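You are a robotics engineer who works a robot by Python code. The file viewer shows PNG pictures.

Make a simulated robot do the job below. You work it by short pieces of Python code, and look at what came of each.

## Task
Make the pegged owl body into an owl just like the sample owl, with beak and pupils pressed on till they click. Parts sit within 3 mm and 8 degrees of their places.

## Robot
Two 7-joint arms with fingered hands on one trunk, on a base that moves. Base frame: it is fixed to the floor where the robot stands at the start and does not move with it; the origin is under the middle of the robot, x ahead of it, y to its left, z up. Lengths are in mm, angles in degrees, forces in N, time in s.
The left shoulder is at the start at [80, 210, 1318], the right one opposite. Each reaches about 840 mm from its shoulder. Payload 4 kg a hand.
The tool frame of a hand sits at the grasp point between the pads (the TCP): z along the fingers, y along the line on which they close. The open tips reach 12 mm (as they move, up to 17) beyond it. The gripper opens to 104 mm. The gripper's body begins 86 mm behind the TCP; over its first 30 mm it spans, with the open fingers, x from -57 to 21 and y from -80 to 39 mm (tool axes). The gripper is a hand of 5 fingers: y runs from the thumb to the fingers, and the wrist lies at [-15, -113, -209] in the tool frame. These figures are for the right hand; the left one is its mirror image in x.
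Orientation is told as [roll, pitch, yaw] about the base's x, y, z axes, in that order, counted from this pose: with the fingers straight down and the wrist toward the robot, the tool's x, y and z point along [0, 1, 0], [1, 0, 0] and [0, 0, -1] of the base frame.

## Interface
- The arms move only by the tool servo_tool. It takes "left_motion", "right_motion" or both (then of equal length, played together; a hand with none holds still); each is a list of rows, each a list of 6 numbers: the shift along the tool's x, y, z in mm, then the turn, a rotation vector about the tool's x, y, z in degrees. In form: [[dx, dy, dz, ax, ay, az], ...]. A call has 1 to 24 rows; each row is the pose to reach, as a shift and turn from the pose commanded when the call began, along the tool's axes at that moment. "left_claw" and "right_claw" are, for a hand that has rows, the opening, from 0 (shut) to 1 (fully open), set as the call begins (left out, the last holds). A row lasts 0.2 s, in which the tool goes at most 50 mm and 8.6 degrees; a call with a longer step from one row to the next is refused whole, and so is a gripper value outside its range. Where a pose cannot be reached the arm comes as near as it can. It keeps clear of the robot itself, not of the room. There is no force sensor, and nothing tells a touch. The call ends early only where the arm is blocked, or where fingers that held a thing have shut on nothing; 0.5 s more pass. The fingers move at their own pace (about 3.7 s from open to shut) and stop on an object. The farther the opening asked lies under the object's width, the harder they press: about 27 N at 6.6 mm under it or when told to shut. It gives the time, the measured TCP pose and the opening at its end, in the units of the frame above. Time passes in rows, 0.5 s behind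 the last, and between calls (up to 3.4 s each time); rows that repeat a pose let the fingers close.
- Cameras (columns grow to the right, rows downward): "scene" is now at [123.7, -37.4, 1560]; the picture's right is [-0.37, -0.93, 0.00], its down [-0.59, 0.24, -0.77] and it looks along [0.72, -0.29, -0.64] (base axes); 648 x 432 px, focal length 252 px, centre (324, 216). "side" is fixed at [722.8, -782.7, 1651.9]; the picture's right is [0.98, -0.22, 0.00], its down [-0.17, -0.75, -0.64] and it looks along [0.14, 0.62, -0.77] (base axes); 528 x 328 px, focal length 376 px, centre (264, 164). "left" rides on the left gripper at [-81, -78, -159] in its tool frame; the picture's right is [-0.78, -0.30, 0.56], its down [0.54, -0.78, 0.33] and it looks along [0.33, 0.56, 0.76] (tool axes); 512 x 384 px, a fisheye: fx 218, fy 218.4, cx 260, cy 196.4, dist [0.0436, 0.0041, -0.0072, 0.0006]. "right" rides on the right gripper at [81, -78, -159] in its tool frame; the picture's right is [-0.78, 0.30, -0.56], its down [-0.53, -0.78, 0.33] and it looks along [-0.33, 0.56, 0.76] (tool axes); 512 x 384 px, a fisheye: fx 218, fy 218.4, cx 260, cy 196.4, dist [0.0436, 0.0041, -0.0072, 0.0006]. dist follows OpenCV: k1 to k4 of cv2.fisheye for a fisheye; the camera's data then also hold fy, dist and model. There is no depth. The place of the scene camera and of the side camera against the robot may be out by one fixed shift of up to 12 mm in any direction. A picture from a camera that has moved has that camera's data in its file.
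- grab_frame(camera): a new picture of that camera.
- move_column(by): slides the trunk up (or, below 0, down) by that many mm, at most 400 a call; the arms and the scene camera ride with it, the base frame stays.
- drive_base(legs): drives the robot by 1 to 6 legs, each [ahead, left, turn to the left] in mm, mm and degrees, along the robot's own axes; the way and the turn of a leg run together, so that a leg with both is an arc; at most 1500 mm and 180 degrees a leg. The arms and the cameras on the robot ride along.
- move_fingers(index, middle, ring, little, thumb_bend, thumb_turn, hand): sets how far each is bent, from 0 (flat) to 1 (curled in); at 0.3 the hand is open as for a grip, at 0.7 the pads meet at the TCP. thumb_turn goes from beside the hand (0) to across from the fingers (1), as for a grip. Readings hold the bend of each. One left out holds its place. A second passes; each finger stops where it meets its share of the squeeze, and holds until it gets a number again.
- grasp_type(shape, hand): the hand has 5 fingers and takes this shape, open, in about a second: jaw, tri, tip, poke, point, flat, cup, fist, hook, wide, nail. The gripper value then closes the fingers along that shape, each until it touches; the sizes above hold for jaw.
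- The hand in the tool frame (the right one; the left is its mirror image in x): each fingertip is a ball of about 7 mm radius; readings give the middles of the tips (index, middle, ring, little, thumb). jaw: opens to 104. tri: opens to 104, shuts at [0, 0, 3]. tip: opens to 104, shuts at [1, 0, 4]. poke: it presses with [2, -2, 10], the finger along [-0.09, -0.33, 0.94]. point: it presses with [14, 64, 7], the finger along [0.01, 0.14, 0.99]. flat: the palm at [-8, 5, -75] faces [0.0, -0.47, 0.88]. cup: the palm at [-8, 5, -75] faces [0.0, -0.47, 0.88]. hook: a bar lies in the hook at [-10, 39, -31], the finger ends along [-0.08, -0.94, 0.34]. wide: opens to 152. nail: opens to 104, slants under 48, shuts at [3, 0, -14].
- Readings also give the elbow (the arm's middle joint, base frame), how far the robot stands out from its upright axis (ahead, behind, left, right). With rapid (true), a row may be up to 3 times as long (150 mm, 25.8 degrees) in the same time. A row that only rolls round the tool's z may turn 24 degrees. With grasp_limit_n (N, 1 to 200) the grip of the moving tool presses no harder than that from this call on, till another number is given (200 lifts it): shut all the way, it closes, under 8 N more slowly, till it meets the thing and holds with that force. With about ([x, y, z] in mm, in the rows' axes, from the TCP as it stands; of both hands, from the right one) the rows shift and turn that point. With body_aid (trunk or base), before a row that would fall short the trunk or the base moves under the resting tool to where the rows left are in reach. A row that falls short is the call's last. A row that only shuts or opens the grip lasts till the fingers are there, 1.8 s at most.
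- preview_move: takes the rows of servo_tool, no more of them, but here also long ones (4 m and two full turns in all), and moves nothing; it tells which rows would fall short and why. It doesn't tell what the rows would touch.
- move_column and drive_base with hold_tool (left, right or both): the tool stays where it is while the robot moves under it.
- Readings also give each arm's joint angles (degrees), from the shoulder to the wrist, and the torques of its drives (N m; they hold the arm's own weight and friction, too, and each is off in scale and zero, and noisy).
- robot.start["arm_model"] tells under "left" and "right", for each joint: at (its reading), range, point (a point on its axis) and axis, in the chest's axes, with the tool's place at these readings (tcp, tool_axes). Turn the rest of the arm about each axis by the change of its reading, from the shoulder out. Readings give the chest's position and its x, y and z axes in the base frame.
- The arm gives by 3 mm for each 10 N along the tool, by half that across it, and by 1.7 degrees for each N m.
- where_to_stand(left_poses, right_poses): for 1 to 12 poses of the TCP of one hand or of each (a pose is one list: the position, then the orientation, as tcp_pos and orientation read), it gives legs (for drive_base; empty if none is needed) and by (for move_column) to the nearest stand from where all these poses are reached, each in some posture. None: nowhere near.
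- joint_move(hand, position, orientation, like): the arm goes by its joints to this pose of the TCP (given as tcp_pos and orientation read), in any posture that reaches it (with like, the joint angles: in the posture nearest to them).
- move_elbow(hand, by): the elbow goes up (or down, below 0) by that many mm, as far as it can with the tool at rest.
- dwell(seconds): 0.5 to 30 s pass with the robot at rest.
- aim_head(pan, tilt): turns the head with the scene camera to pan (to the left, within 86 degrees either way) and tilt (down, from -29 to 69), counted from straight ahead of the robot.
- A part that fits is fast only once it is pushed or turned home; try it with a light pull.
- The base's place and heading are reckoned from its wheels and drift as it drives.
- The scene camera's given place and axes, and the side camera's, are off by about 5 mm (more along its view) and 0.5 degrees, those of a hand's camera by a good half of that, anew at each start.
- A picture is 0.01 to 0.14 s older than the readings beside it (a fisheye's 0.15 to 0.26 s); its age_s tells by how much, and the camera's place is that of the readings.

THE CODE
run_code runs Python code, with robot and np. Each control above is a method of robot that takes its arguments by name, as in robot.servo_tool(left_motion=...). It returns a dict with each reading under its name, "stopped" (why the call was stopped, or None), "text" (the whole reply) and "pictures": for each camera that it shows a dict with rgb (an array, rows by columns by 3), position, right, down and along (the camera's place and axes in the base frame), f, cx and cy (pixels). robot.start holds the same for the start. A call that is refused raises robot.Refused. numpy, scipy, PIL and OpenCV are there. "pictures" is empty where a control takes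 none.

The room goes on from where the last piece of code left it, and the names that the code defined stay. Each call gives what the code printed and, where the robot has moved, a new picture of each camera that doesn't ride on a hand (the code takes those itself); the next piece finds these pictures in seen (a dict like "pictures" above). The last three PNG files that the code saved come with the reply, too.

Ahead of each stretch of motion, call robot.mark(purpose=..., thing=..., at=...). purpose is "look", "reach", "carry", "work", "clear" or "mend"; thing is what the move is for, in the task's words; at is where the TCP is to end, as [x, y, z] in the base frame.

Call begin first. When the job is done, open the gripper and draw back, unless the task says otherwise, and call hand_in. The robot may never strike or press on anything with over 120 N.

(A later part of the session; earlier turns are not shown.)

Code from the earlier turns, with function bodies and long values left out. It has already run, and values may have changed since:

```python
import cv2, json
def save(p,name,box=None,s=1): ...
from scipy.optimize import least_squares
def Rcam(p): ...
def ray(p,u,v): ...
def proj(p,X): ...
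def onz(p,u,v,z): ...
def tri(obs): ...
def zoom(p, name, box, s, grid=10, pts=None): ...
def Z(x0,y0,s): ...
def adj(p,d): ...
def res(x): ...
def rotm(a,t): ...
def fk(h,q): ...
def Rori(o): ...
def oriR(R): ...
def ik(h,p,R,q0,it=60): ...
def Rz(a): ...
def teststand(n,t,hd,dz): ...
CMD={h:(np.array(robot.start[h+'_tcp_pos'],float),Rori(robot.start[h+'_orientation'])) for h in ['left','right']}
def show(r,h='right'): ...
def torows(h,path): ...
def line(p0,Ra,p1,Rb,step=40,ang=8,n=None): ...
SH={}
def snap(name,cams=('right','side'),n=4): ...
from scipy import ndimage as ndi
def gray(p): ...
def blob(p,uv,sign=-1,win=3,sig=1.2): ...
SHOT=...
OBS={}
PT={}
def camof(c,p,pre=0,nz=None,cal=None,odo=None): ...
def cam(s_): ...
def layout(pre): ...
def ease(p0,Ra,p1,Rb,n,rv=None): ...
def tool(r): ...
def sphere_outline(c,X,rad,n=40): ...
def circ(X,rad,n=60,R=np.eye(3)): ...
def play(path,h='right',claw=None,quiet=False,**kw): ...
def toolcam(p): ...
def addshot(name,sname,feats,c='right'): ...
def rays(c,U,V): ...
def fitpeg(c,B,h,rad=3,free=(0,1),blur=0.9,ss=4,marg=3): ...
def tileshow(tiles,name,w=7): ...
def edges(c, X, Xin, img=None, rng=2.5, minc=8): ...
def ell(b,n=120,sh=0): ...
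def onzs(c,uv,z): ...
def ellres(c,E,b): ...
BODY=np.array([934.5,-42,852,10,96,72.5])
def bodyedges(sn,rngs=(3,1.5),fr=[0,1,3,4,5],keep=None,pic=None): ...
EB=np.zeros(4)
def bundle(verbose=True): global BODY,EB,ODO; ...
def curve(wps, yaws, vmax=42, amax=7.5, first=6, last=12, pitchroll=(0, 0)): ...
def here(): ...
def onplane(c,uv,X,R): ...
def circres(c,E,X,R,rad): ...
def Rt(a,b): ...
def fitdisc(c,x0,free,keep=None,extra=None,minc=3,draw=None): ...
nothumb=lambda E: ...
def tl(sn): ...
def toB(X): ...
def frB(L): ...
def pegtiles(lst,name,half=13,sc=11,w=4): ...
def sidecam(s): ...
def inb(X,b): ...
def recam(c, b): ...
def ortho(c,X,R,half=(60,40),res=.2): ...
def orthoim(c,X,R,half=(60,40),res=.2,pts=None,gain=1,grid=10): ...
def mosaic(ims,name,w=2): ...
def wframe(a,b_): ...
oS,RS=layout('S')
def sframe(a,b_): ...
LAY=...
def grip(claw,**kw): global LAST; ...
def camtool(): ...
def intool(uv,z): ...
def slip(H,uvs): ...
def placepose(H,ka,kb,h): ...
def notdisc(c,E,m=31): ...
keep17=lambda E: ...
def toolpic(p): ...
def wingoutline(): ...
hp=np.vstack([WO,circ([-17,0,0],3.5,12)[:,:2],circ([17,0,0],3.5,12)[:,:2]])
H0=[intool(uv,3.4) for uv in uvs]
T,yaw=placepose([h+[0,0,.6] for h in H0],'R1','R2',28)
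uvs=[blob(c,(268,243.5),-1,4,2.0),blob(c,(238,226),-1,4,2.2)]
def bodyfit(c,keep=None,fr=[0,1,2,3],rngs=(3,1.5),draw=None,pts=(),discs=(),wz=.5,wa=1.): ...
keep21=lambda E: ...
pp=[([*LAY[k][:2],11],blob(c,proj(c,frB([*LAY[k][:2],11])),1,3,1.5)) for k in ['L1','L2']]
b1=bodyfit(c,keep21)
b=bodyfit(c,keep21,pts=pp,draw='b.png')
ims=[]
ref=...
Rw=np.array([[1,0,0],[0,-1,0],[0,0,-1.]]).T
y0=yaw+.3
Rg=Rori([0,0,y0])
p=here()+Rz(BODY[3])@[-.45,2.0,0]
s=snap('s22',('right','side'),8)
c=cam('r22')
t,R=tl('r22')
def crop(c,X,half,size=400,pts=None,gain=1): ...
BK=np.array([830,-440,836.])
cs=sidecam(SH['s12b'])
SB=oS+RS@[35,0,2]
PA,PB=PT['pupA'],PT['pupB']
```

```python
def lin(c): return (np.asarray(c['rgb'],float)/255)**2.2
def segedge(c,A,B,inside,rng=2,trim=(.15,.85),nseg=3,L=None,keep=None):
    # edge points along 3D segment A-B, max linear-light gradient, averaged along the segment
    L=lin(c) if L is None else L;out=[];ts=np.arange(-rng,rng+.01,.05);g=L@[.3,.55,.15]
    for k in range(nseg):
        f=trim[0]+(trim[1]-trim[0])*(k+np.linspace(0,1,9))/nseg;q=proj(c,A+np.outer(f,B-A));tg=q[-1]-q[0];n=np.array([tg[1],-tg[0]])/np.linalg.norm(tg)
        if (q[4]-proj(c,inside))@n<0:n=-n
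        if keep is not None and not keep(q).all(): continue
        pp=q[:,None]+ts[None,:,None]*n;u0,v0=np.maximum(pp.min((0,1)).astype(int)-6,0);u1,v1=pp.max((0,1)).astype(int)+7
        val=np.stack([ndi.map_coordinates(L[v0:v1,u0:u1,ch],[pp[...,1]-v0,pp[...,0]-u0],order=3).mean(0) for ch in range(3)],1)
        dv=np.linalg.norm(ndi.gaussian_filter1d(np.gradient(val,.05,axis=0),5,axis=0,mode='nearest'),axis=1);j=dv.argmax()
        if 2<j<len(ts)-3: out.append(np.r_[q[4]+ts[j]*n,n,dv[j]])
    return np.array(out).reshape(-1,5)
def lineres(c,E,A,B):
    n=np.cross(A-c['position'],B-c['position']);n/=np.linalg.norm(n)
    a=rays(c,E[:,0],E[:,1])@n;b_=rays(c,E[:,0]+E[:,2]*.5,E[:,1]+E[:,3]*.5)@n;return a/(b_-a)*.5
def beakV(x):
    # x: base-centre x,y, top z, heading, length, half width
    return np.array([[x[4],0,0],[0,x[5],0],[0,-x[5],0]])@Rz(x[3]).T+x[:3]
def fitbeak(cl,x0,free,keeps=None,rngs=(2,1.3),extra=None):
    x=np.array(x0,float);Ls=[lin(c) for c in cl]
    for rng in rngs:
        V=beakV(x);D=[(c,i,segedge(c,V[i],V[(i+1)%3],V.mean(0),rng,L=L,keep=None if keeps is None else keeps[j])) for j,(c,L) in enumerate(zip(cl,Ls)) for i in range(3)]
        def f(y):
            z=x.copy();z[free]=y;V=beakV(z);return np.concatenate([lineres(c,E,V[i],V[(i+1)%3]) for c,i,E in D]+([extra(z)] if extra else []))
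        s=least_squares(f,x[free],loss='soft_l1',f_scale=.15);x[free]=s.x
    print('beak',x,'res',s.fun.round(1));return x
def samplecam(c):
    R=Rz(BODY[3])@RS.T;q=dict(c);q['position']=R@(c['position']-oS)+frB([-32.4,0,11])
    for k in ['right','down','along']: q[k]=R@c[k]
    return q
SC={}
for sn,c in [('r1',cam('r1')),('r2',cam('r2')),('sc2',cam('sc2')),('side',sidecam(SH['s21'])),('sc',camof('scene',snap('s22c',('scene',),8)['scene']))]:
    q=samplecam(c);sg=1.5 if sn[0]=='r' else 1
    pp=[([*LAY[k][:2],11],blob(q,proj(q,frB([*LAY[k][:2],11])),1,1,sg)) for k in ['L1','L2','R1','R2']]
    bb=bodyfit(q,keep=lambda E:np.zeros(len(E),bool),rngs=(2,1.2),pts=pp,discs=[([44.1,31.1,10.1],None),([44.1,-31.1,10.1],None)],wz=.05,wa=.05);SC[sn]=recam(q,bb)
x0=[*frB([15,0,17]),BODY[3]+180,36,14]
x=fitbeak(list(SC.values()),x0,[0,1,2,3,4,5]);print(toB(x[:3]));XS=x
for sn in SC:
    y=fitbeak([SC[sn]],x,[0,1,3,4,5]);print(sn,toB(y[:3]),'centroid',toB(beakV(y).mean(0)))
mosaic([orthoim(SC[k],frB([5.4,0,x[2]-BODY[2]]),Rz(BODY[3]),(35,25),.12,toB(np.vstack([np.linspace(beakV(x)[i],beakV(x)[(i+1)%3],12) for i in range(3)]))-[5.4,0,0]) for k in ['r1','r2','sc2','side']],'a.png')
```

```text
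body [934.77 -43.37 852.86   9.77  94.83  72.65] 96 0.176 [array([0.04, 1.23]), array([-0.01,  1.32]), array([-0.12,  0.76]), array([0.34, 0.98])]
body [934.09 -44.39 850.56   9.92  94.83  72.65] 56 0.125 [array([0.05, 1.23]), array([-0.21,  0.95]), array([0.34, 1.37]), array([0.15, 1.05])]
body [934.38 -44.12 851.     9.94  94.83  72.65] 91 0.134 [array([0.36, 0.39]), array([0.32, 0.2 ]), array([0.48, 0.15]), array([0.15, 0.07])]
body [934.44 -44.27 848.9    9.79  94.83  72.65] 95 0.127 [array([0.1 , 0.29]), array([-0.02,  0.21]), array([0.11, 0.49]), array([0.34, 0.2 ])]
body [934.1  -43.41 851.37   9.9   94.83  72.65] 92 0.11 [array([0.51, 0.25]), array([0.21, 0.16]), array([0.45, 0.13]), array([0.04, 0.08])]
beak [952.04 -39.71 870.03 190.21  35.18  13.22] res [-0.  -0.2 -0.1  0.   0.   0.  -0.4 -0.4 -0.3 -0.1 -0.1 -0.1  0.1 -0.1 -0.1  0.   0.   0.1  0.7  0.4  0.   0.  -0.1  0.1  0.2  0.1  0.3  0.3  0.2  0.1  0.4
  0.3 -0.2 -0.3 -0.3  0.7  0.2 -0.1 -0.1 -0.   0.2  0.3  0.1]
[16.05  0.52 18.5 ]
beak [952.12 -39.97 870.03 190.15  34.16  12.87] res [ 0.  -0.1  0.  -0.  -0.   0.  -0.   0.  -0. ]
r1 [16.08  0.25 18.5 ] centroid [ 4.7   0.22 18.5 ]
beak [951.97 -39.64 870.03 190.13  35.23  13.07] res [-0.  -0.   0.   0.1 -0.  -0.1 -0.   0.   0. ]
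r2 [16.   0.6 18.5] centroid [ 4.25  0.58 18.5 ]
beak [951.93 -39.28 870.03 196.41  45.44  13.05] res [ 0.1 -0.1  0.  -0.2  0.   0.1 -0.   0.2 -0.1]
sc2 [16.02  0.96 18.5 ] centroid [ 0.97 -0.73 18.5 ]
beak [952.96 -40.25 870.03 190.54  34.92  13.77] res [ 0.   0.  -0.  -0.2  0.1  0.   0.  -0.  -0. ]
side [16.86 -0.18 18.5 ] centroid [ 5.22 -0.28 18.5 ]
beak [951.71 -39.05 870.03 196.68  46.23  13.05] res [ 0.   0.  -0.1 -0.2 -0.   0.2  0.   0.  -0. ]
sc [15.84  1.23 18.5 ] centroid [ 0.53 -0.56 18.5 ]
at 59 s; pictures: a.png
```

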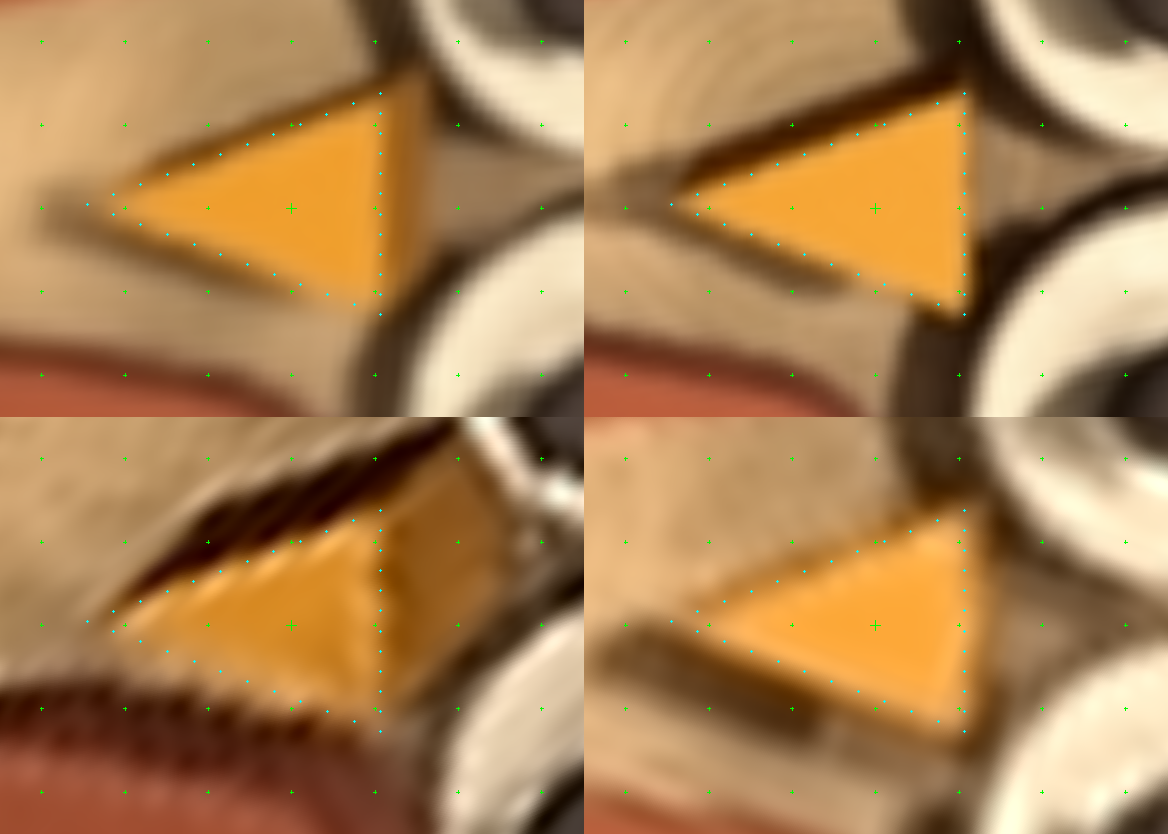

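```python
addshot('r19','s19',['wA1','wA2']);OBS[('r19','m3')]=(Z(0,0,2)(423,91),.5);OBS[('r19','m1')]=(Z(0,0,2)(484,741),.5);OBS[('r19','m4')]=(Z(0,0,2)(650,297),.5)
bundle('m')
cs=sidecam(SH['s12b'])
x=fitbeak([cs,cam('r13'),cam('r14'),cam('r19')],[819,-436,845,-24,34.8,13.2],[0,1,2,3,4,5],keeps=[None,lambda q:q[:,1]>292-(q[:,0]-300)*.45,lambda q:q[:,1]>280,lambda q:q[:,1]<161]);XB=x
print('centroid',beakV(x).mean(0))
mosaic([crop(c,BK,h,pts=np.vstack([np.linspace(beakV(x)[i],beakV(x)[(i+1)%3],8)-[0,0,dz] for i in range(3) for dz in (0,18)])) for c,h in [(cs,12),(cam('r14'),25),(cam('r19'),20)]],'a.png',3)
def prof(sh):
    R_,h1,H_=sh;t=np.linspace(0,np.pi/2,14);return np.r_[np.linspace(0,h1,8,endpoint=False),h1+(H_-h1)*np.sin(t)],np.r_[np.full(8,R_),R_*np.cos(t)]
def puppts(X,Rr,sh): 
    zz,rr=prof(sh);return np.vstack([circ(np.array(X)+Rr[:,2]*z,r_,72,Rr) for z,r_ in zip(zz,rr)])
def pupres(c,E,X,Rr,sh):
    q=proj(c,puppts(X,Rr,sh));return (E[:,:2]*E[:,2:4]).sum(1)-(E[:,2:4]@q.T).max(1)
def pupedges(c,X,Rr,sh,rng=2,n=36,minc=2,img=None):
    q=proj(c,puppts(X,Rr,sh));g=ndi.spline_filter(ndi.gaussian_filter(np.asarray(c['rgb'],float)@[.2,.45,.35] if img is None else img,.4));ts=np.arange(-rng,rng+.01,.05);out=[]
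    for a in np.linspace(0,2*np.pi,n,endpoint=False):
        nn=np.array([np.cos(a),np.sin(a)]);p0=q[(q@nn).argmax()];pp=p0+ts[:,None]*nn
        if not(3<p0[1]<g.shape[0]-4) or (c.get('model') and np.hypot(p0[0]-260,p0[1]-196)>249): continue
        dv=np.gradient(ndi.map_coordinates(g,[pp[:,1],pp[:,0]],order=3,prefilter=False),.05);k=dv.argmax()
        if 2<k<len(ts)-3 and dv[k]>minc: out.append(np.r_[pp[k],nn,dv[k]])
    return np.array(out).reshape(-1,5)
views=[(cam('r19'),PB),(cam('r17'),PB),(cam('r19'),PA),(cs,PB),(cs,PA),(cam('r2'),PA),(cam('r1'),PA),(cam('r3'),PA)]
y=np.r_[13,8,14,.2,np.concatenate([X[:2] for c,X in views])];I3=np.eye(3)
for rng in (2.5,1.5):
    Es=[pupedges(c,[*y[4+2*i:6+2*i],826.4],I3,y[:3],rng) for i,(c,X) in enumerate(views)]
    s_=least_squares(lambda y:np.concatenate([pupres(c,Es[i],[*y[4+2*i:6+2*i],826.4],I3,y[:3])+(y[3] if c.get('model') else .1) for i,(c,X) in enumerate(views)]),y,loss='soft_l1',f_scale=.15);y=s_.x
print(y,np.median(abs(s_.fun)));PSH=y[:3].copy()
def hullpts(c,X,Rr,sh):
    P_=puppts(X,Rr,sh);q=proj(c,P_);a=np.linspace(0,2*np.pi,40,endpoint=False);return P_[(q@np.array([np.cos(a),np.sin(a)])).argmax(0)]
mosaic([crop(views[i][0],views[i][1],h,pts=hullpts(views[i][0],[*y[4+2*i:6+2*i],826.4],I3,PSH),gain=1.4) for i,h in [(0,14),(1,8),(5,12)]],'b.png',3)
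C=beakV(XB).mean(0)
test=[(here()+[0,0,35],Rg),([C[0],C[1],890],Rori([0,0,66])),([C[0],C[1],841],Rori([0,0,66])),([C[0],C[1],890],Rori([0,0,66])),([880,-250,900],Rori([0,0,-5])),([941,-42,900],Rori([0,0,-80])),([941,-42,856],Rori([0,0,-80]))]
print(robot.preview_move(right_motion=torows('right',test))['text'])
```

```text
wA1 [268.  243.5] pred [268.44 244.01]
wA2 [238.   225.75] pred [238.33 226.33]
cost 194.7 dof 1129 odo [-2.57 -9.29 -0.92] right [-2.02  0.3   0.64  0.1  -0.22  0.29] +- [0.47 0.36 0.7  0.05 0.06 0.06]
body [936.27 -43.24 851.49  10.05  94.82  72.66] +- [0.4  0.32 0.83 0.13 0.17 0.12] EB [-0.01  0.11  0.09  0.21]
{'sc0': [('wB2', array([-0.85,  1.31]))], 'l0': [('SL2', array([-0.73, -0.06]))], 'r0': [('wB2', array([-1.46, -0.18]))]}
m1 [ 730.21 -245.25  824.79] +- [0.56 0.5  1.07]
m2 [ 959.77 -175.39  823.45] +- [0.48 0.41 0.97]
m3 [1049.01 -481.07  825.7 ] +- [0.71 0.74 1.12]
m4 [ 820.7  -549.16  824.88] +- [0.73 0.79 1.18]
beak [ 819.25 -436.53  843.76  -22.39   34.92   13.32] res [-0.   0.1  0.2  0.2 -0.   0.3 -0.   0.1  0.1  0.  -0.9 -0.8 -0.7  0.1 -0.1 -0.2 -0.2  0.1  0.2  0.2 -0.2  0.   0.5 -0.6]
centroid [ 830.01 -440.96  843.76]
[  13.3     4.92   14.29    0.23  860.   -507.43  858.42 -507.41  780.36 -269.52  860.82 -505.59  781.21 -266.94  782.73 -269.44  782.5  -269.05  780.98
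 -269.62] 0.11968182930003354
every row is in reach
right fingertips at the last pose, as now bent (base frame): [[954.0, -62.0, 853.0], [936.0, -66.0, 853.0], [916.0, -44.0, 923.0], [904.0, -45.0, 927.0], [937.0, -18.0, 854.0]]
at 59 s; pictures: scene, side, a.png, b.png
```

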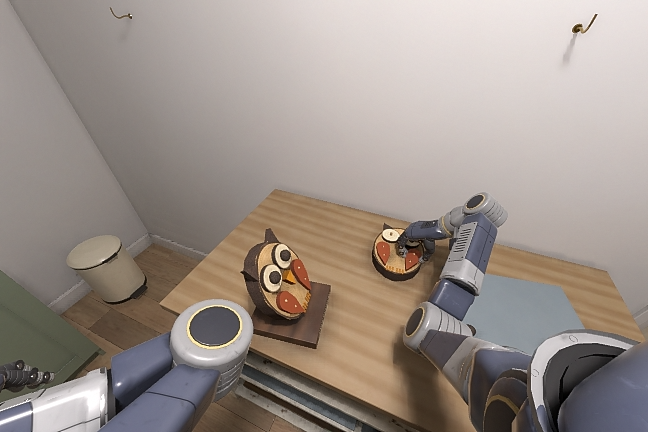

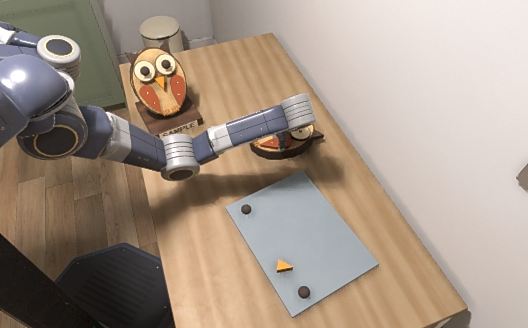

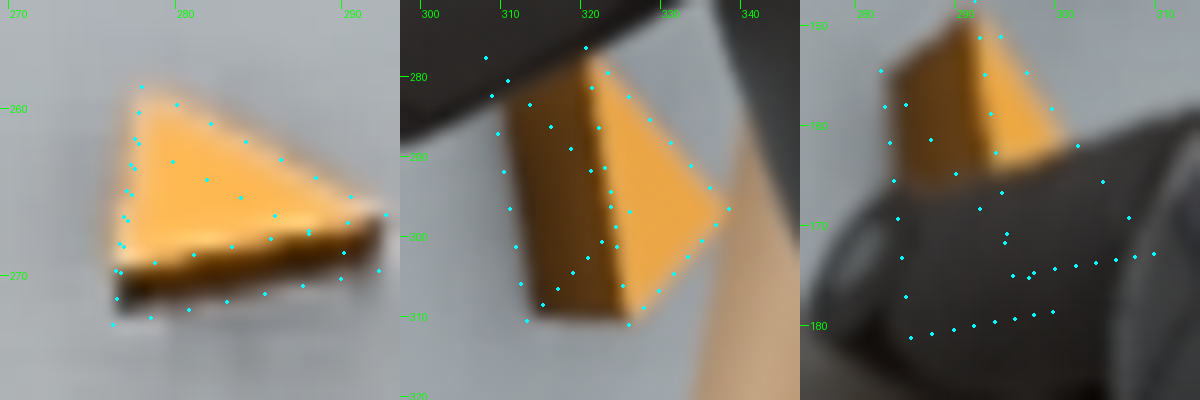

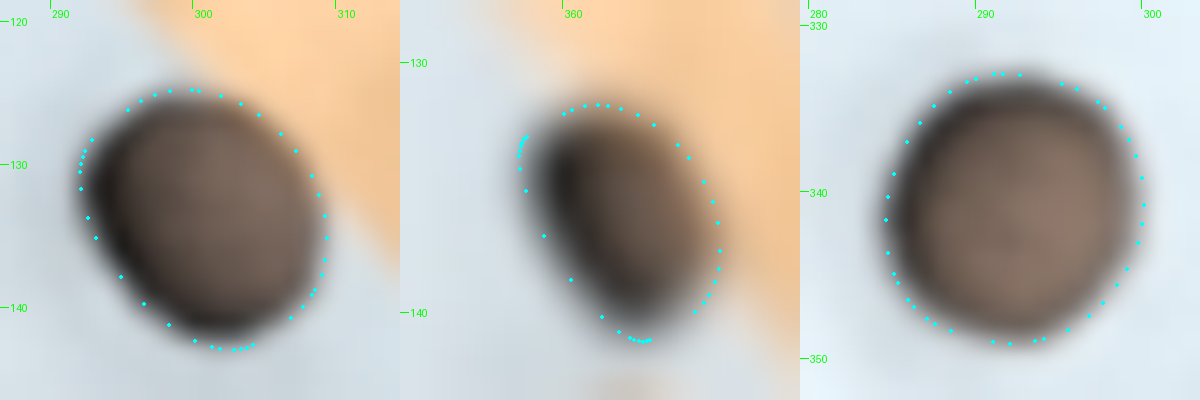

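```python
robot.mark(purpose='clear',thing='second wing',at=[912,-100,900])
grip(0.47)
r=play([(here()+d,Rg) for d in [[0,0,6],[0,0,17],[-1,-5,29],[-3,-20,38]]],quiet=True)
robot.mark(purpose='reach',thing='beak',at=[832,-442,841])
r=robot.grasp_type(shape='tip',hand='right');LAST=r;show(r)
yb=67.6;G=C+Rz(-22.4)@[2,0,0]
path=curve([here(),[850,-385,895],[G[0],G[1]+1.5,872]],[y0,70,yb],first=20,last=10)
pv=robot.preview_move(right_motion=torows('right',path))['text'];print(len(path),pv)
if 'every row' in pv:
    r=play(path,claw=0.33)
    s=snap('s23',('right','side'),8);save(s['right'],'a.png',None,2);zoom(s['side'],'c.png',(235,95,335,165),10)
```

```text
t 60.8 stopped None | tcp [914.4, -87.2, 865.8] [-0.1, -0.1, 86.5] w 52.8 | cmd [914.45 -85.66 864.93] [ 0.   0.  86.4]
  tips [[9.1, 35.3, 4.1], [-8.7, 33.9, 4.0], [-24.7, -6.0, -58.0], [-35.8, -7.8, -62.8], [-1.1, -33.5, 3.4]] bend [0.48, 0.49, 0.97, 0.97, 0.51, 1.0]
  q [32.9, 44.6, 24.0, 65.7, 21.0, -103.4, -79.8] tau [-0.72, 12.59, -1.37, 4.33, 0.49, 0.13, 0.08] elbow [639.3, -178.5, 975.0] chest [243.5, -183.6, 1196.9]
t 63.2 stopped None | tcp [911.2, -107.4, 904.1] [0.0, 0.0, 86.5] w 90.0 | cmd [ 911.45 -105.66  902.93] [ 0.   0.  86.4]
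  tips [[0.9, 58.2, 2.4], [-9.0, -4.5, -43.4], [-25.6, -7.4, -56.0], [-37.2, -7.5, -62.4], [0.1, -57.2, 1.0]] bend [0.31, 0.9, 0.95, 0.96, 0.37, 0.98]
  q [34.8, 47.0, 23.8, 69.9, 21.1, -110.3, -78.4] tau [-0.24, 13.79, -1.33, 4.65, 0.68, 0.2, 0.07] elbow [653.3, -180.9, 978.8] chest [243.9, -183.5, 1196.9]
11 every row is in reach
right fingertips at the last pose, as now bent (base frame): [[854.0, -388.0, 871.0], [838.0, -449.0, 916.0], [852.0, -457.0, 929.0], [862.0, -462.0, 935.0], [810.0, -496.0, 872.0]]
t 66.1 stopped None | tcp [830.6, -440.6, 873.3] [0.4, 0.0, 67.5] w 33.6 | cmd [ 831.86 -440.23  872.  ] [ 0.   0.  67.6]
  tips [[-0.2, 23.8, 3.6], [-9.4, -3.9, -47.6], [-25.6, -7.4, -56.0], [-37.2, -7.5, -62.4], [-0.3, -24.5, 3.4]] bend [0.56, 0.93, 0.95, 0.96, 0.56, 1.0]
  q [99.2, 41.7, -10.4, 69.0, 47.1, -114.7, -88.6] tau [-0.56, 12.31, 0.67, 4.95, 0.66, 0.02, 0.12] elbow [578.0, -389.3, 959.3] chest [244.0, -185.1, 1197.1]
at 66 s; pictures: scene, side, a.png, c.png
```

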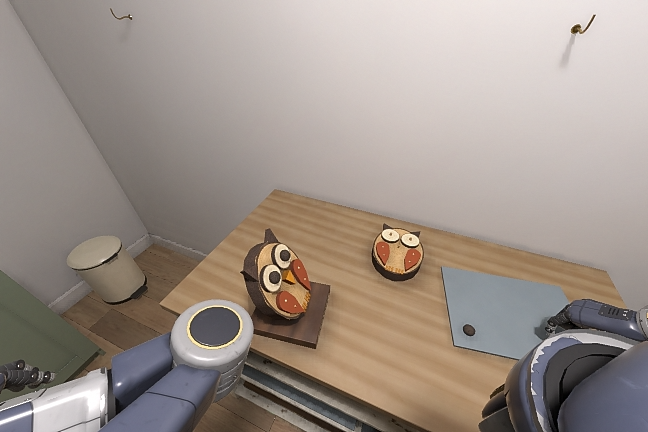

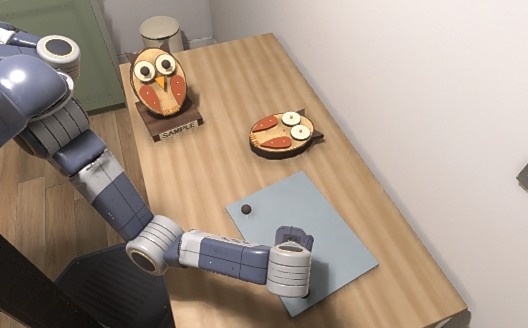

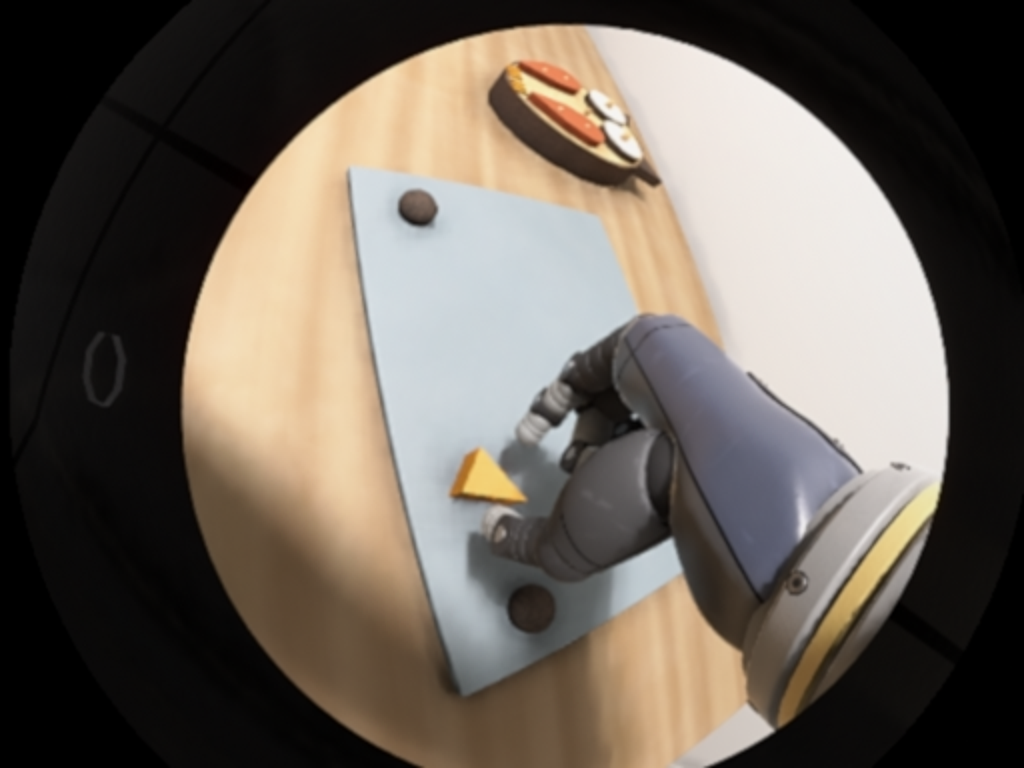

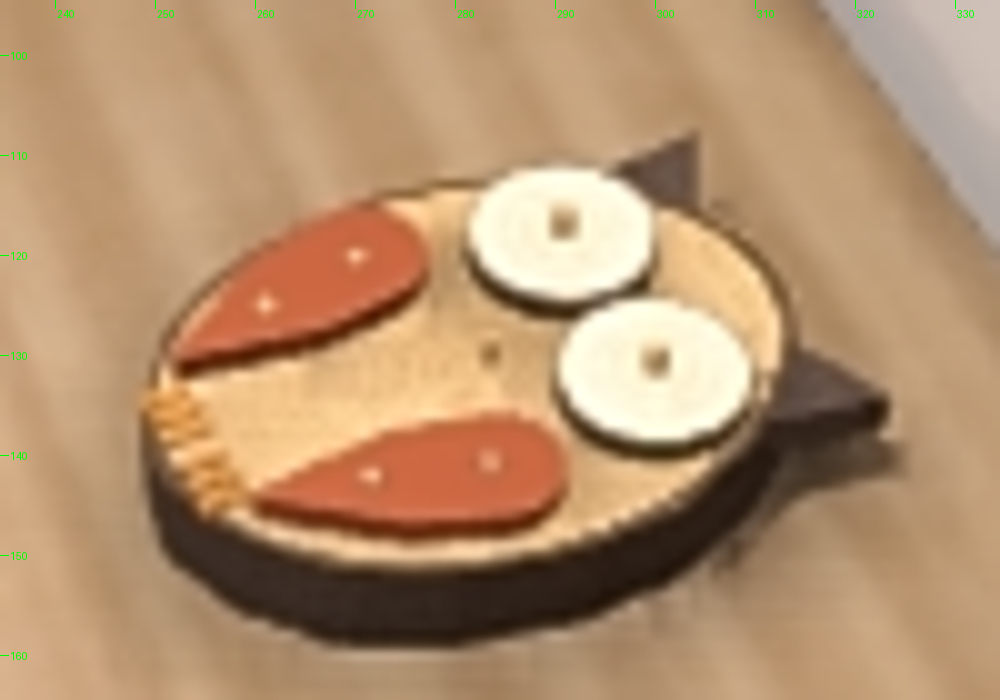

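```python
SHOT['r23']=('right',s['right'],0);c=cam('r23');t,R=tl('r23');print(t,oriR(R))
x=fitbeak([c],XB,[0,1,3,4,5],rngs=(3,1.5));C=beakV(x).mean(0);print(C,R.T@(C-t))
x=fitbeak([c],XB,[0,1,2,3],rngs=(3,1.5));print(beakV(x).mean(0))
def fitpup(c,X,free=(0,1),Rr=np.eye(3),rngs=(3,1.5),keep=None,sh=None,minc=2,img=None):
    X=np.array(X,float);free=list(free);sh=PSH if sh is None else sh
    for rng in rngs:
        E=pupedges(c,X,Rr,sh,rng,minc=minc,img=img)
        if keep is not None: E=E[keep(E)]
        def f(y): z=X.copy();z[free]=y;return pupres(c,E,z,Rr,sh)+(.23 if c.get('model') else .1)
        s_=least_squares(f,X[free],loss='cauchy',f_scale=.2);X[free]=s_.x
    print('pup',X,len(E),np.median(abs(s_.fun)).round(2));return X
A_=fitpup(c,[781,-269,826.4]);B_=fitpup(c,[860,-507,826.4])
mosaic([crop(c,BK,28,600,pts=np.vstack([np.linspace(beakV(x)[i],beakV(x)[(i+1)%3],8)-[0,0,dz] for i in range(3) for dz in (0,17.5)])),crop(c,A_+[0,0,5],15,600,pts=hullpts(c,A_,I3,PSH),gain=1.3)],'a.png')
```

```text
[ 829.09 -441.14  871.  ] [ 0.36 -0.   67.51]
beak [ 819.03 -435.31  843.76  -23.44   34.99   13.18] res [ 0.  -0.1  0.   0.1 -0.  -0.  -0.1  0.1 -0. ]
[ 829.73 -439.95  843.76] [-0.3   1.35 27.24]
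beak [ 819.47 -435.08  842.91  -23.54   34.92   13.32] res [ 0.  -0.1  0.   0.1 -0.  -0.  -0.1  0.1 -0. ]
[ 830.14 -439.73  842.91]
pup [ 781.64 -266.96  826.4 ] 36 0.1
pup [ 861.26 -505.49  826.4 ] 36 0.13
at 66 s; pictures: a.png
```

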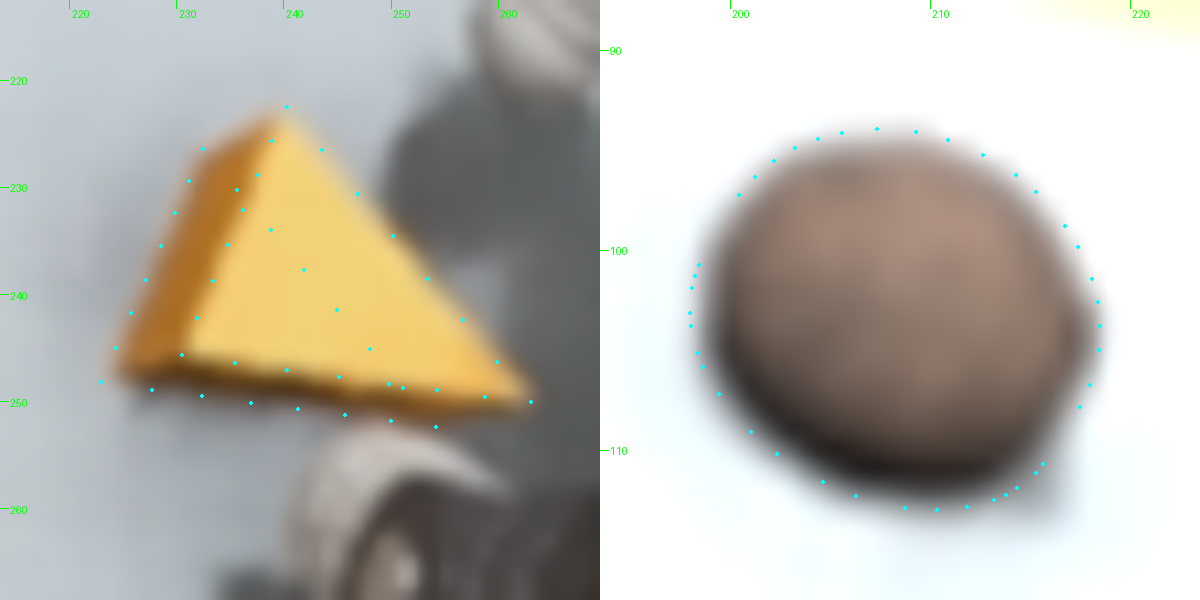

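```python
yb=66.7;Rg=Rori([0,0,yb]);p=here()+[1.7,.5,0]
r=play([([p[0],p[1],z],Rg) for z in [863,852,845.5,842.5]])
s=snap('s24',('right',),8);SHOT['r24']=('right',s['right'],0);c=cam('r24');t,R=tl('r24');print(t,oriR(R))
x=fitbeak([c],XB,[0,1,3,4,5],rngs=(3,1.5));C=beakV(x).mean(0);e=R.T@(C-t);print(C,e)
if abs(e[0]-2)<1.6 and abs(e[1])<2.5:
    grip(0,grasp_limit_n=10)
    s=snap('s25',('right',),8);SHOT['r25']=('right',s['right'],0)
zoom(s['right'],'a.png',(200,170,320,300),7)
```

```text
t 67.3 stopped None | tcp [834.0, -442.5, 842.0] [0.2, 0.1, 66.7] w 33.6 | cmd [ 833.56 -439.73  842.5 ] [ 0.   0.  66.7]
  tips [[-0.2, 23.8, 3.6], [-9.4, -3.9, -47.6], [-25.6, -7.4, -56.0], [-37.2, -7.5, -62.4], [-0.3, -24.5, 3.4]] bend [0.56, 0.93, 0.95, 0.96, 0.56, 1.0]
  q [99.2, 39.4, -10.7, 66.7, 45.6, -110.5, -91.4] tau [-0.61, 13.06, 0.69, 4.96, 0.68, 0.03, 0.05] elbow [572.4, -383.4, 953.5] chest [244.0, -185.1, 1197.1]
[ 831.67 -440.68  841.65] [ 0.12 -0.01 66.74]
beak [ 818.97 -435.6   843.76  -23.19   33.24   13.07] res [-0.   0.   0.   0.1 -0.1  0.  -0.   0.  -0. ]
[ 829.15 -439.96  843.76] [ 2.6  -0.34 -2.1 ]
t 69.8 stopped None | tcp [834.1, -442.5, 842.3] [0.1, 0.1, 66.7] w 0.1 | cmd [ 833.56 -439.73  842.5 ] [ 0.   0.  66.7]
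  tips [[4.3, 2.0, 3.5], [-8.5, -3.7, -53.1], [-25.2, -6.4, -61.3], [-35.7, -7.9, -67.4], [-1.8, -6.1, 3.2]] bend [0.7, 0.97, 0.99, 1.0, 0.7, 1.0]
  q [99.2, 39.4, -10.7, 66.7, 45.6, -110.5, -91.4] tau [-0.19, 12.71, 0.74, 4.93, 0.71, -0.03, 0.07] elbow [572.4, -383.4, 953.5] chest [244.0, -185.1, 1197.1]
at 70 s; pictures: scene, side, a.png
```

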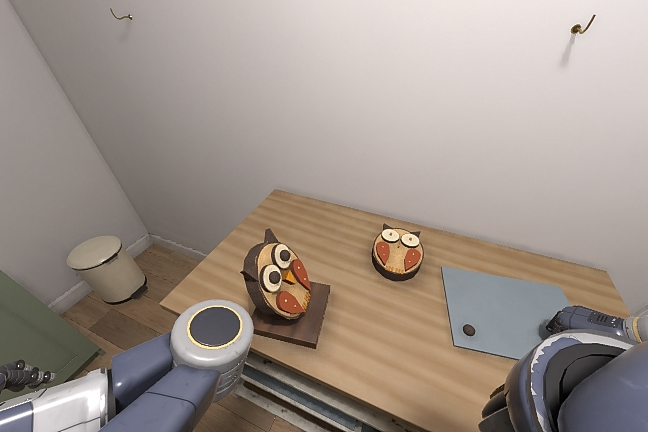

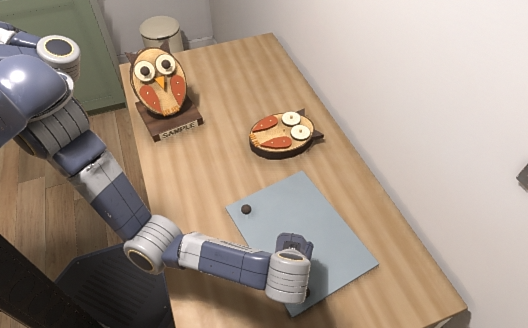

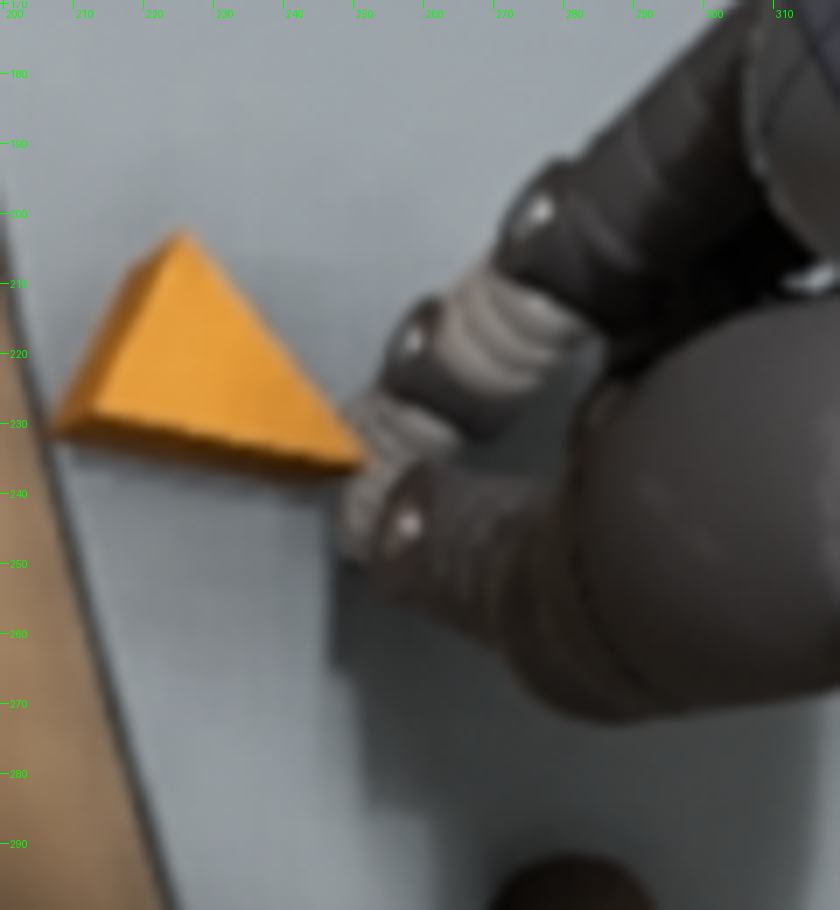

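```python
c=cam('r25');t,R=tl('r25')
x0=XB.copy();x0[:3]=(onz(c,225.5,202,843.5)+onz(c,212.3,228,843.5))/2
XB2=fitbeak([c],x0,[0,1,3,4,5],rngs=(3,1.5));print(beakV(XB2),(beakV(XB2)-t)@R)
fitbeak([c],x0,[0,1,2,3],rngs=(3,1.5))
def myik(p,yaw,dz=0,q0=None,yaw0=None):
    cpos=np.array(LAST['chest position'])+[0,0,dz];Rc=np.array(LAST['chest axes']).T;q=np.array(LAST['right_joint angles'] if q0 is None else q0)
    p0,Ra,_,_=fk('right',q);y0_=oriR(Rc@Ra)[2] if yaw0 is None else yaw0;p1=Rc.T@(np.array(p)-cpos)
    for f in np.linspace(.1,1,10): q,e,pts=ik('right',p0+(p1-p0)*f,Rc.T@Rori([0,0,y0_+(yaw-y0_)*f]),q,20)
    print(dz,p,yaw,np.round(q),round(e,1),'elbow',np.round(Rc@pts[3]+cpos),'d',round(np.linalg.norm(pts[5]-pts[1])));return q
for dz in [60,100,130,160]:
    myik([803,-428,880],100,dz);q=myik([803,-428,845],100,dz);myik([945,-45,860],-47,dz,q);myik([985,-35,860],20,dz,q)
print(robot.preview_move(right_motion=torows('right',[([803,-428,845],Rori([0,0,100]))]))['text'])
mosaic([zoom(SH[k]['right'],'/tmp/t.jpg',(215,180,300,290),7) for k in ['s24','s25']],'a.png')
```

```text
beak [ 792.4  -427.67  843.5   -25.02   34.57   13.05] res [ 0.  -0.1  0.   0.  -0.1  0.  -0.   0.  -0. ]
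[[ 823.73 -442.29  843.5 ]
 [ 797.92 -415.85  843.5 ]
 [ 786.89 -439.5   843.5 ]] [[  6.85  -4.74  -1.58]
 [ 41.     9.38  -1.55]
 [ 41.81 -16.71  -1.54]]
beak [ 793.43 -426.84  841.1   -25.04   34.92   13.32] res [ 0.1 -0.  -0.   0.  -0.1  0.  -0.   0.1 -0. ]
60 [803, -428, 880] 100 [ 106.   45.  -34.   58.   57. -115. -115.] 8.6 elbow [ 566. -420. 1033.] d 504
60 [803, -428, 845] 100 [  98.   41.  -19.   54.   43. -115. -123.] 6.2 elbow [ 579. -388. 1018.] d 517
60 [945, -45, 860] -47 [ 18.  43.  -2.  51. -35. -89.  81.] 0.0 elbow [ 615. -146. 1025.] d 524
60 [985, -35, 860] 20 [ 37.  37. -10.  62.   3. -61.   5.] 0.0 elbow [ 617. -212. 1006.] d 495
100 [803, -428, 880] 100 [  96.   41.  -16.   53.   40. -115. -124.] 5.0 elbow [ 581. -383. 1057.] d 519
100 [803, -428, 845] 100 [  91.   39.   -5.   47.   30. -112. -131.] 0.0 elbow [ 591. -365. 1053.] d 534
100 [945, -45, 860] -47 [ 15.  43.   4.  45. -39. -83.  84.] 0.0 elbow [ 607. -140. 1063.] d 539
100 [985, -35, 860] 20 [ 31.  36.  -1.  56.  -1. -54.   2.] 0.0 elbow [ 605. -197. 1042.] d 512
130 [803, -428, 880] 100 [  91.   39.   -6.   48.   31. -113. -130.] 0.0 elbow [ 591. -366. 1083.] d 532
130 [803, -428, 845] 100 [  89.   40.   -2.   41.   27. -107. -134.] 0.0 elbow [ 596. -361. 1083.] d 548
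130 [945, -45, 860] -47 [ 15.  43.   6.  39. -42. -77.  87.] 0.0 elbow [ 606. -136. 1094.] d 553
130 [985, -35, 860] 20 [ 29.  35.   4.  51.  -2. -49.  -0.] 0.0 elbow [ 601. -190. 1071.] d 526
160 [803, -428, 880] 100 [  90.   40.   -2.   42.   28. -108. -134.] 0.0 elbow [ 595. -361. 1113.] d 546
160 [803, -428, 845] 100 [  88.   41.    0.   33.   25. -102. -138.] 0.0 elbow [ 602. -361. 1117.] d 564
160 [945, -45, 860] -47 [ 14.  44.   9.  31. -45. -72.  91.] 0.0 elbow [ 608. -131. 1128.] d 567
160 [985, -35, 860] 20 [ 27.  36.   9.  44.  -4. -43.  -2.] 0.0 elbow [ 600. -183. 1103.] d 541
right hand would fall short: row 1 (row 1: joint 1, 6 at its end (1 is at the shoulder); short by 11.0 mm and 10.0 degrees; another posture of the arm reaches the last pose; with body_aid the robot looks for a place from which the rows are in reach)
right fingertips at the last pose, as now bent (base frame): [[798.0, -428.0, 842.0], [813.0, -431.0, 899.0], [829.0, -432.0, 907.0], [840.0, -431.0, 913.0], [805.0, -435.0, 843.0]]
at 70 s; pictures: scene, side, a.png
```

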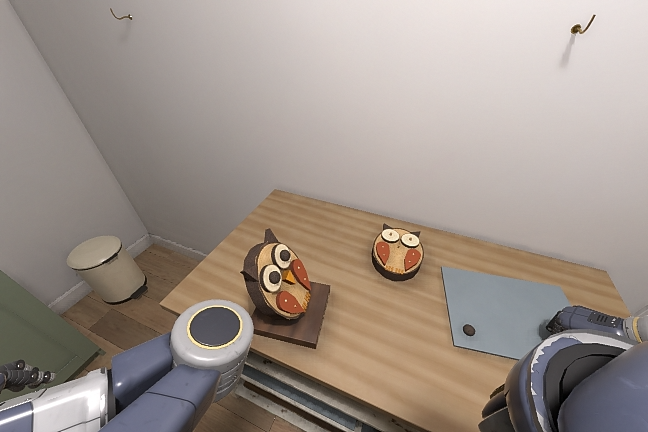

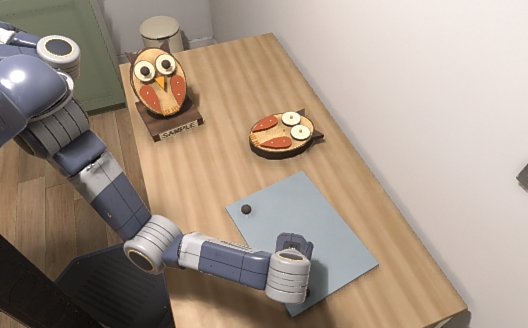

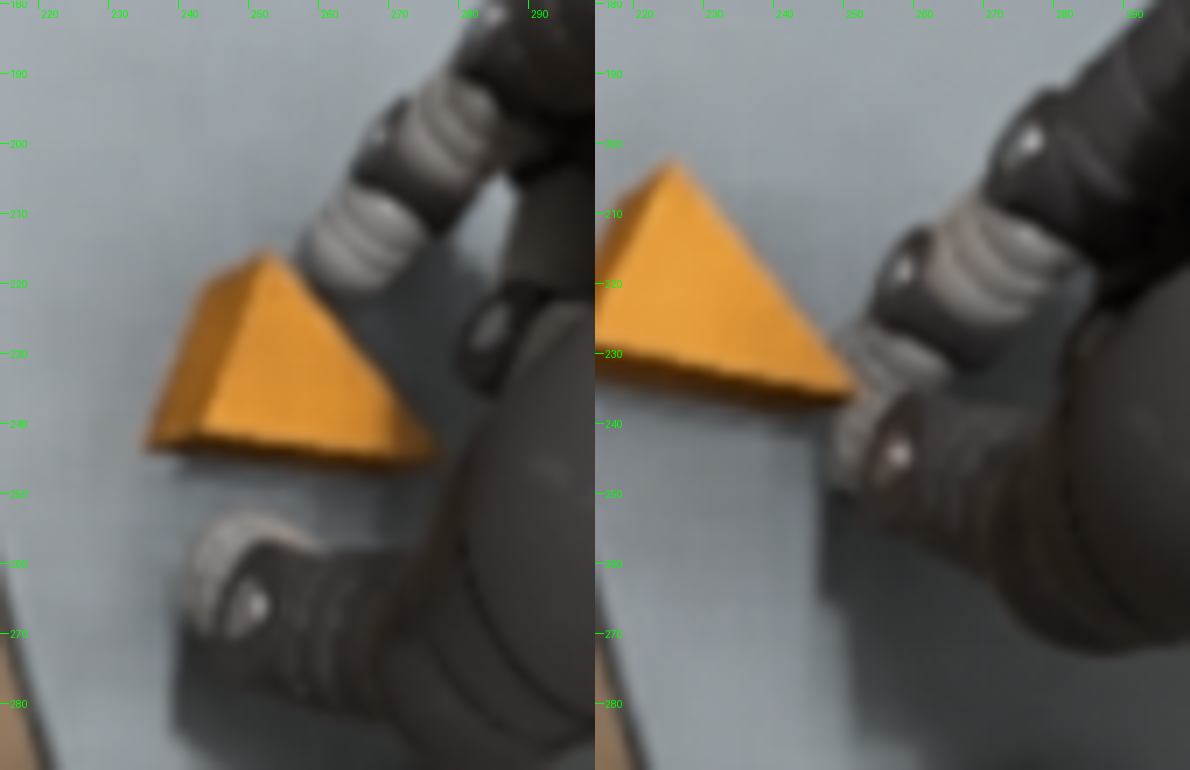

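```python
V=beakV(XB2);yb=95.;Rg=Rori([0,0,yb]);G=V[1]-Rg[:,1]*17.0-Rg[:,0]*0.6;print(G)
robot.mark(purpose='mend',thing='beak',at=[round(G[0]),round(G[1]),846])
z0=LAST['chest position'][2]
r=robot.move_column(by=135);LAST=r;CMD['right']=(here()+[0,0,135],CMD['right'][1]);show(r)
r=robot.grasp_type(shape='tri',hand='right');LAST=r;show(r)
s=snap('s26',('right','side'),6);SHOT['r26']=('right',s['right'],0);print(tl('r26')[0])
Gc=np.array([G[0]+1,G[1]+1,846.3])
path=curve([here(),[815,-436,930],Gc+[0,0,28],Gc],[66.7,76,yb,yb],first=15,last=5)
print(len(path),robot.preview_move(right_motion=torows('right',path))['text'])
```

```text
[ 800.   -432.73  843.5 ]
t 72.0 stopped None | tcp [834.8, -440.0, 976.1] [0.2, 0.1, 66.7] w 1.0 | cmd [ 833.56 -439.73  977.5 ] [ 0.   0.  66.7]
  tips [[2.4, 4.5, 3.9], [-8.8, -2.9, -52.5], [-24.7, -6.7, -61.0], [-36.2, -8.1, -65.8], [-1.1, -7.0, 2.4]] bend [0.7, 0.97, 0.99, 0.99, 0.69, 1.0]
  q [99.4, 39.4, -11.2, 66.7, 45.9, -110.3, -91.3] tau [-0.47, 13.01, 0.86, 5.14, 0.77, -0.08, 0.09] elbow [573.0, -385.5, 1090.2] chest [243.4, -184.5, 1332.8]
t 72.9 stopped None | tcp [833.1, -441.4, 977.9] [0.1, 0.1, 66.7] w 94.4 | cmd [ 833.56 -439.73  977.5 ] [ 0.   0.  66.7]
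  tips [[8.1, 51.9, 5.7], [-8.9, 54.4, 4.3], [-25.2, -6.2, -57.1], [-37.4, -8.1, -63.9], [0.2, -59.2, 1.5]] bend [0.34, 0.33, 0.97, 0.98, 0.35, 0.98]
  q [99.4, 39.4, -11.2, 66.7, 45.9, -110.3, -91.3] tau [-0.15, 12.56, 0.73, 5.08, 0.73, -0.03, 0.07] elbow [573.0, -385.5, 1090.2] chest [243.3, -184.5, 1332.8]
[ 831.78 -440.4   976.73]
8 every row is in reach
right fingertips at the last pose, as now bent (base frame): [[787.0, -375.0, 843.0], [805.0, -373.0, 842.0], [826.0, -437.0, 902.0], [838.0, -438.0, 909.0], [806.0, -494.0, 845.0]]
at 73 s; pictures: scene, side
```

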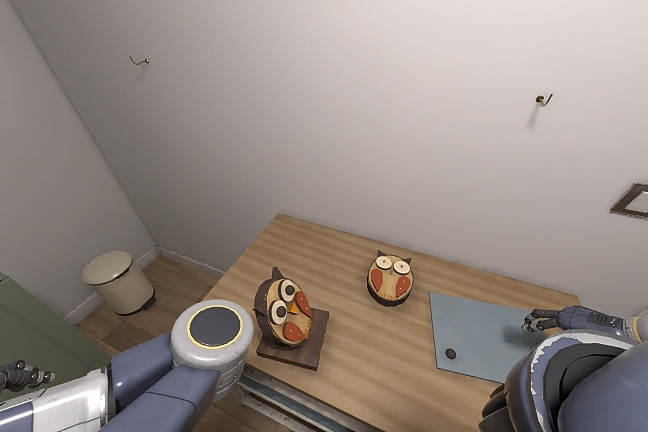

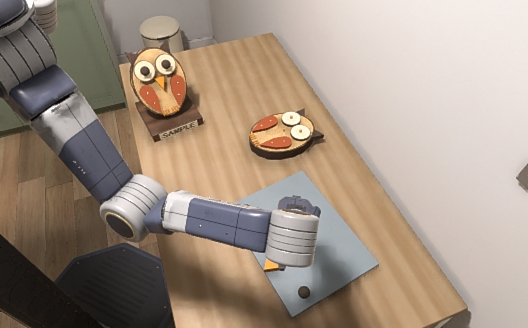

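```python
Gc=np.array([G[0]+1.6,G[1]+.8,846.5])
path=curve([here(),[815,-436,930],Gc+[0,0,28],Gc],[66.7,76,yb,yb],first=12,last=5,vmax=24,amax=5);print(len(path))
r=play(path,claw=0.37)
s=snap('s27',('right','side'),8);SHOT['r27']=('right',s['right'],0);c=cam('r27');t,R=tl('r27');print(t,oriR(R))
x=fitbeak([c],XB2,[0,1,3,4,5],rngs=(3,1.5));print((beakV(x)-t)@R)
zoom(s['right'],'a.png',(200,170,320,300),7)
```

```text
10
t 75.6 stopped None | tcp [802.2, -434.5, 845.6] [0.0, 0.3, 95.0] w 37.7 | cmd [ 801.6  -431.93  846.5 ] [ 0.  0. 95.]
  tips [[9.1, 27.0, 4.4], [-9.1, 26.3, 4.4], [-24.2, -7.8, -55.2], [-36.6, -7.7, -61.2], [-0.5, -27.2, 3.1]] bend [0.55, 0.55, 0.95, 0.96, 0.54, 1.0]
  q [98.7, 39.6, -19.8, 41.8, 41.6, -103.0, -127.5] tau [-0.11, 12.57, 0.86, 5.1, 0.57, -0.49, 0.07] elbow [571.9, -383.7, 1091.1] chest [243.4, -184.5, 1332.8]
[ 800.18 -433.65  846.11] [ 0.06  0.22 94.88]
beak [ 792.02 -428.1   843.5   -24.94   34.47   12.68] res [ 0.  -0.1  0.1  0.2 -0.1 -0.1 -0.  -0.   0. ]
[[-22.24 -10.91   2.63]
 [  1.36  17.24   2.55]
 [ 13.97  -4.77   2.65]]
at 76 s; pictures: scene, side, a.png
```

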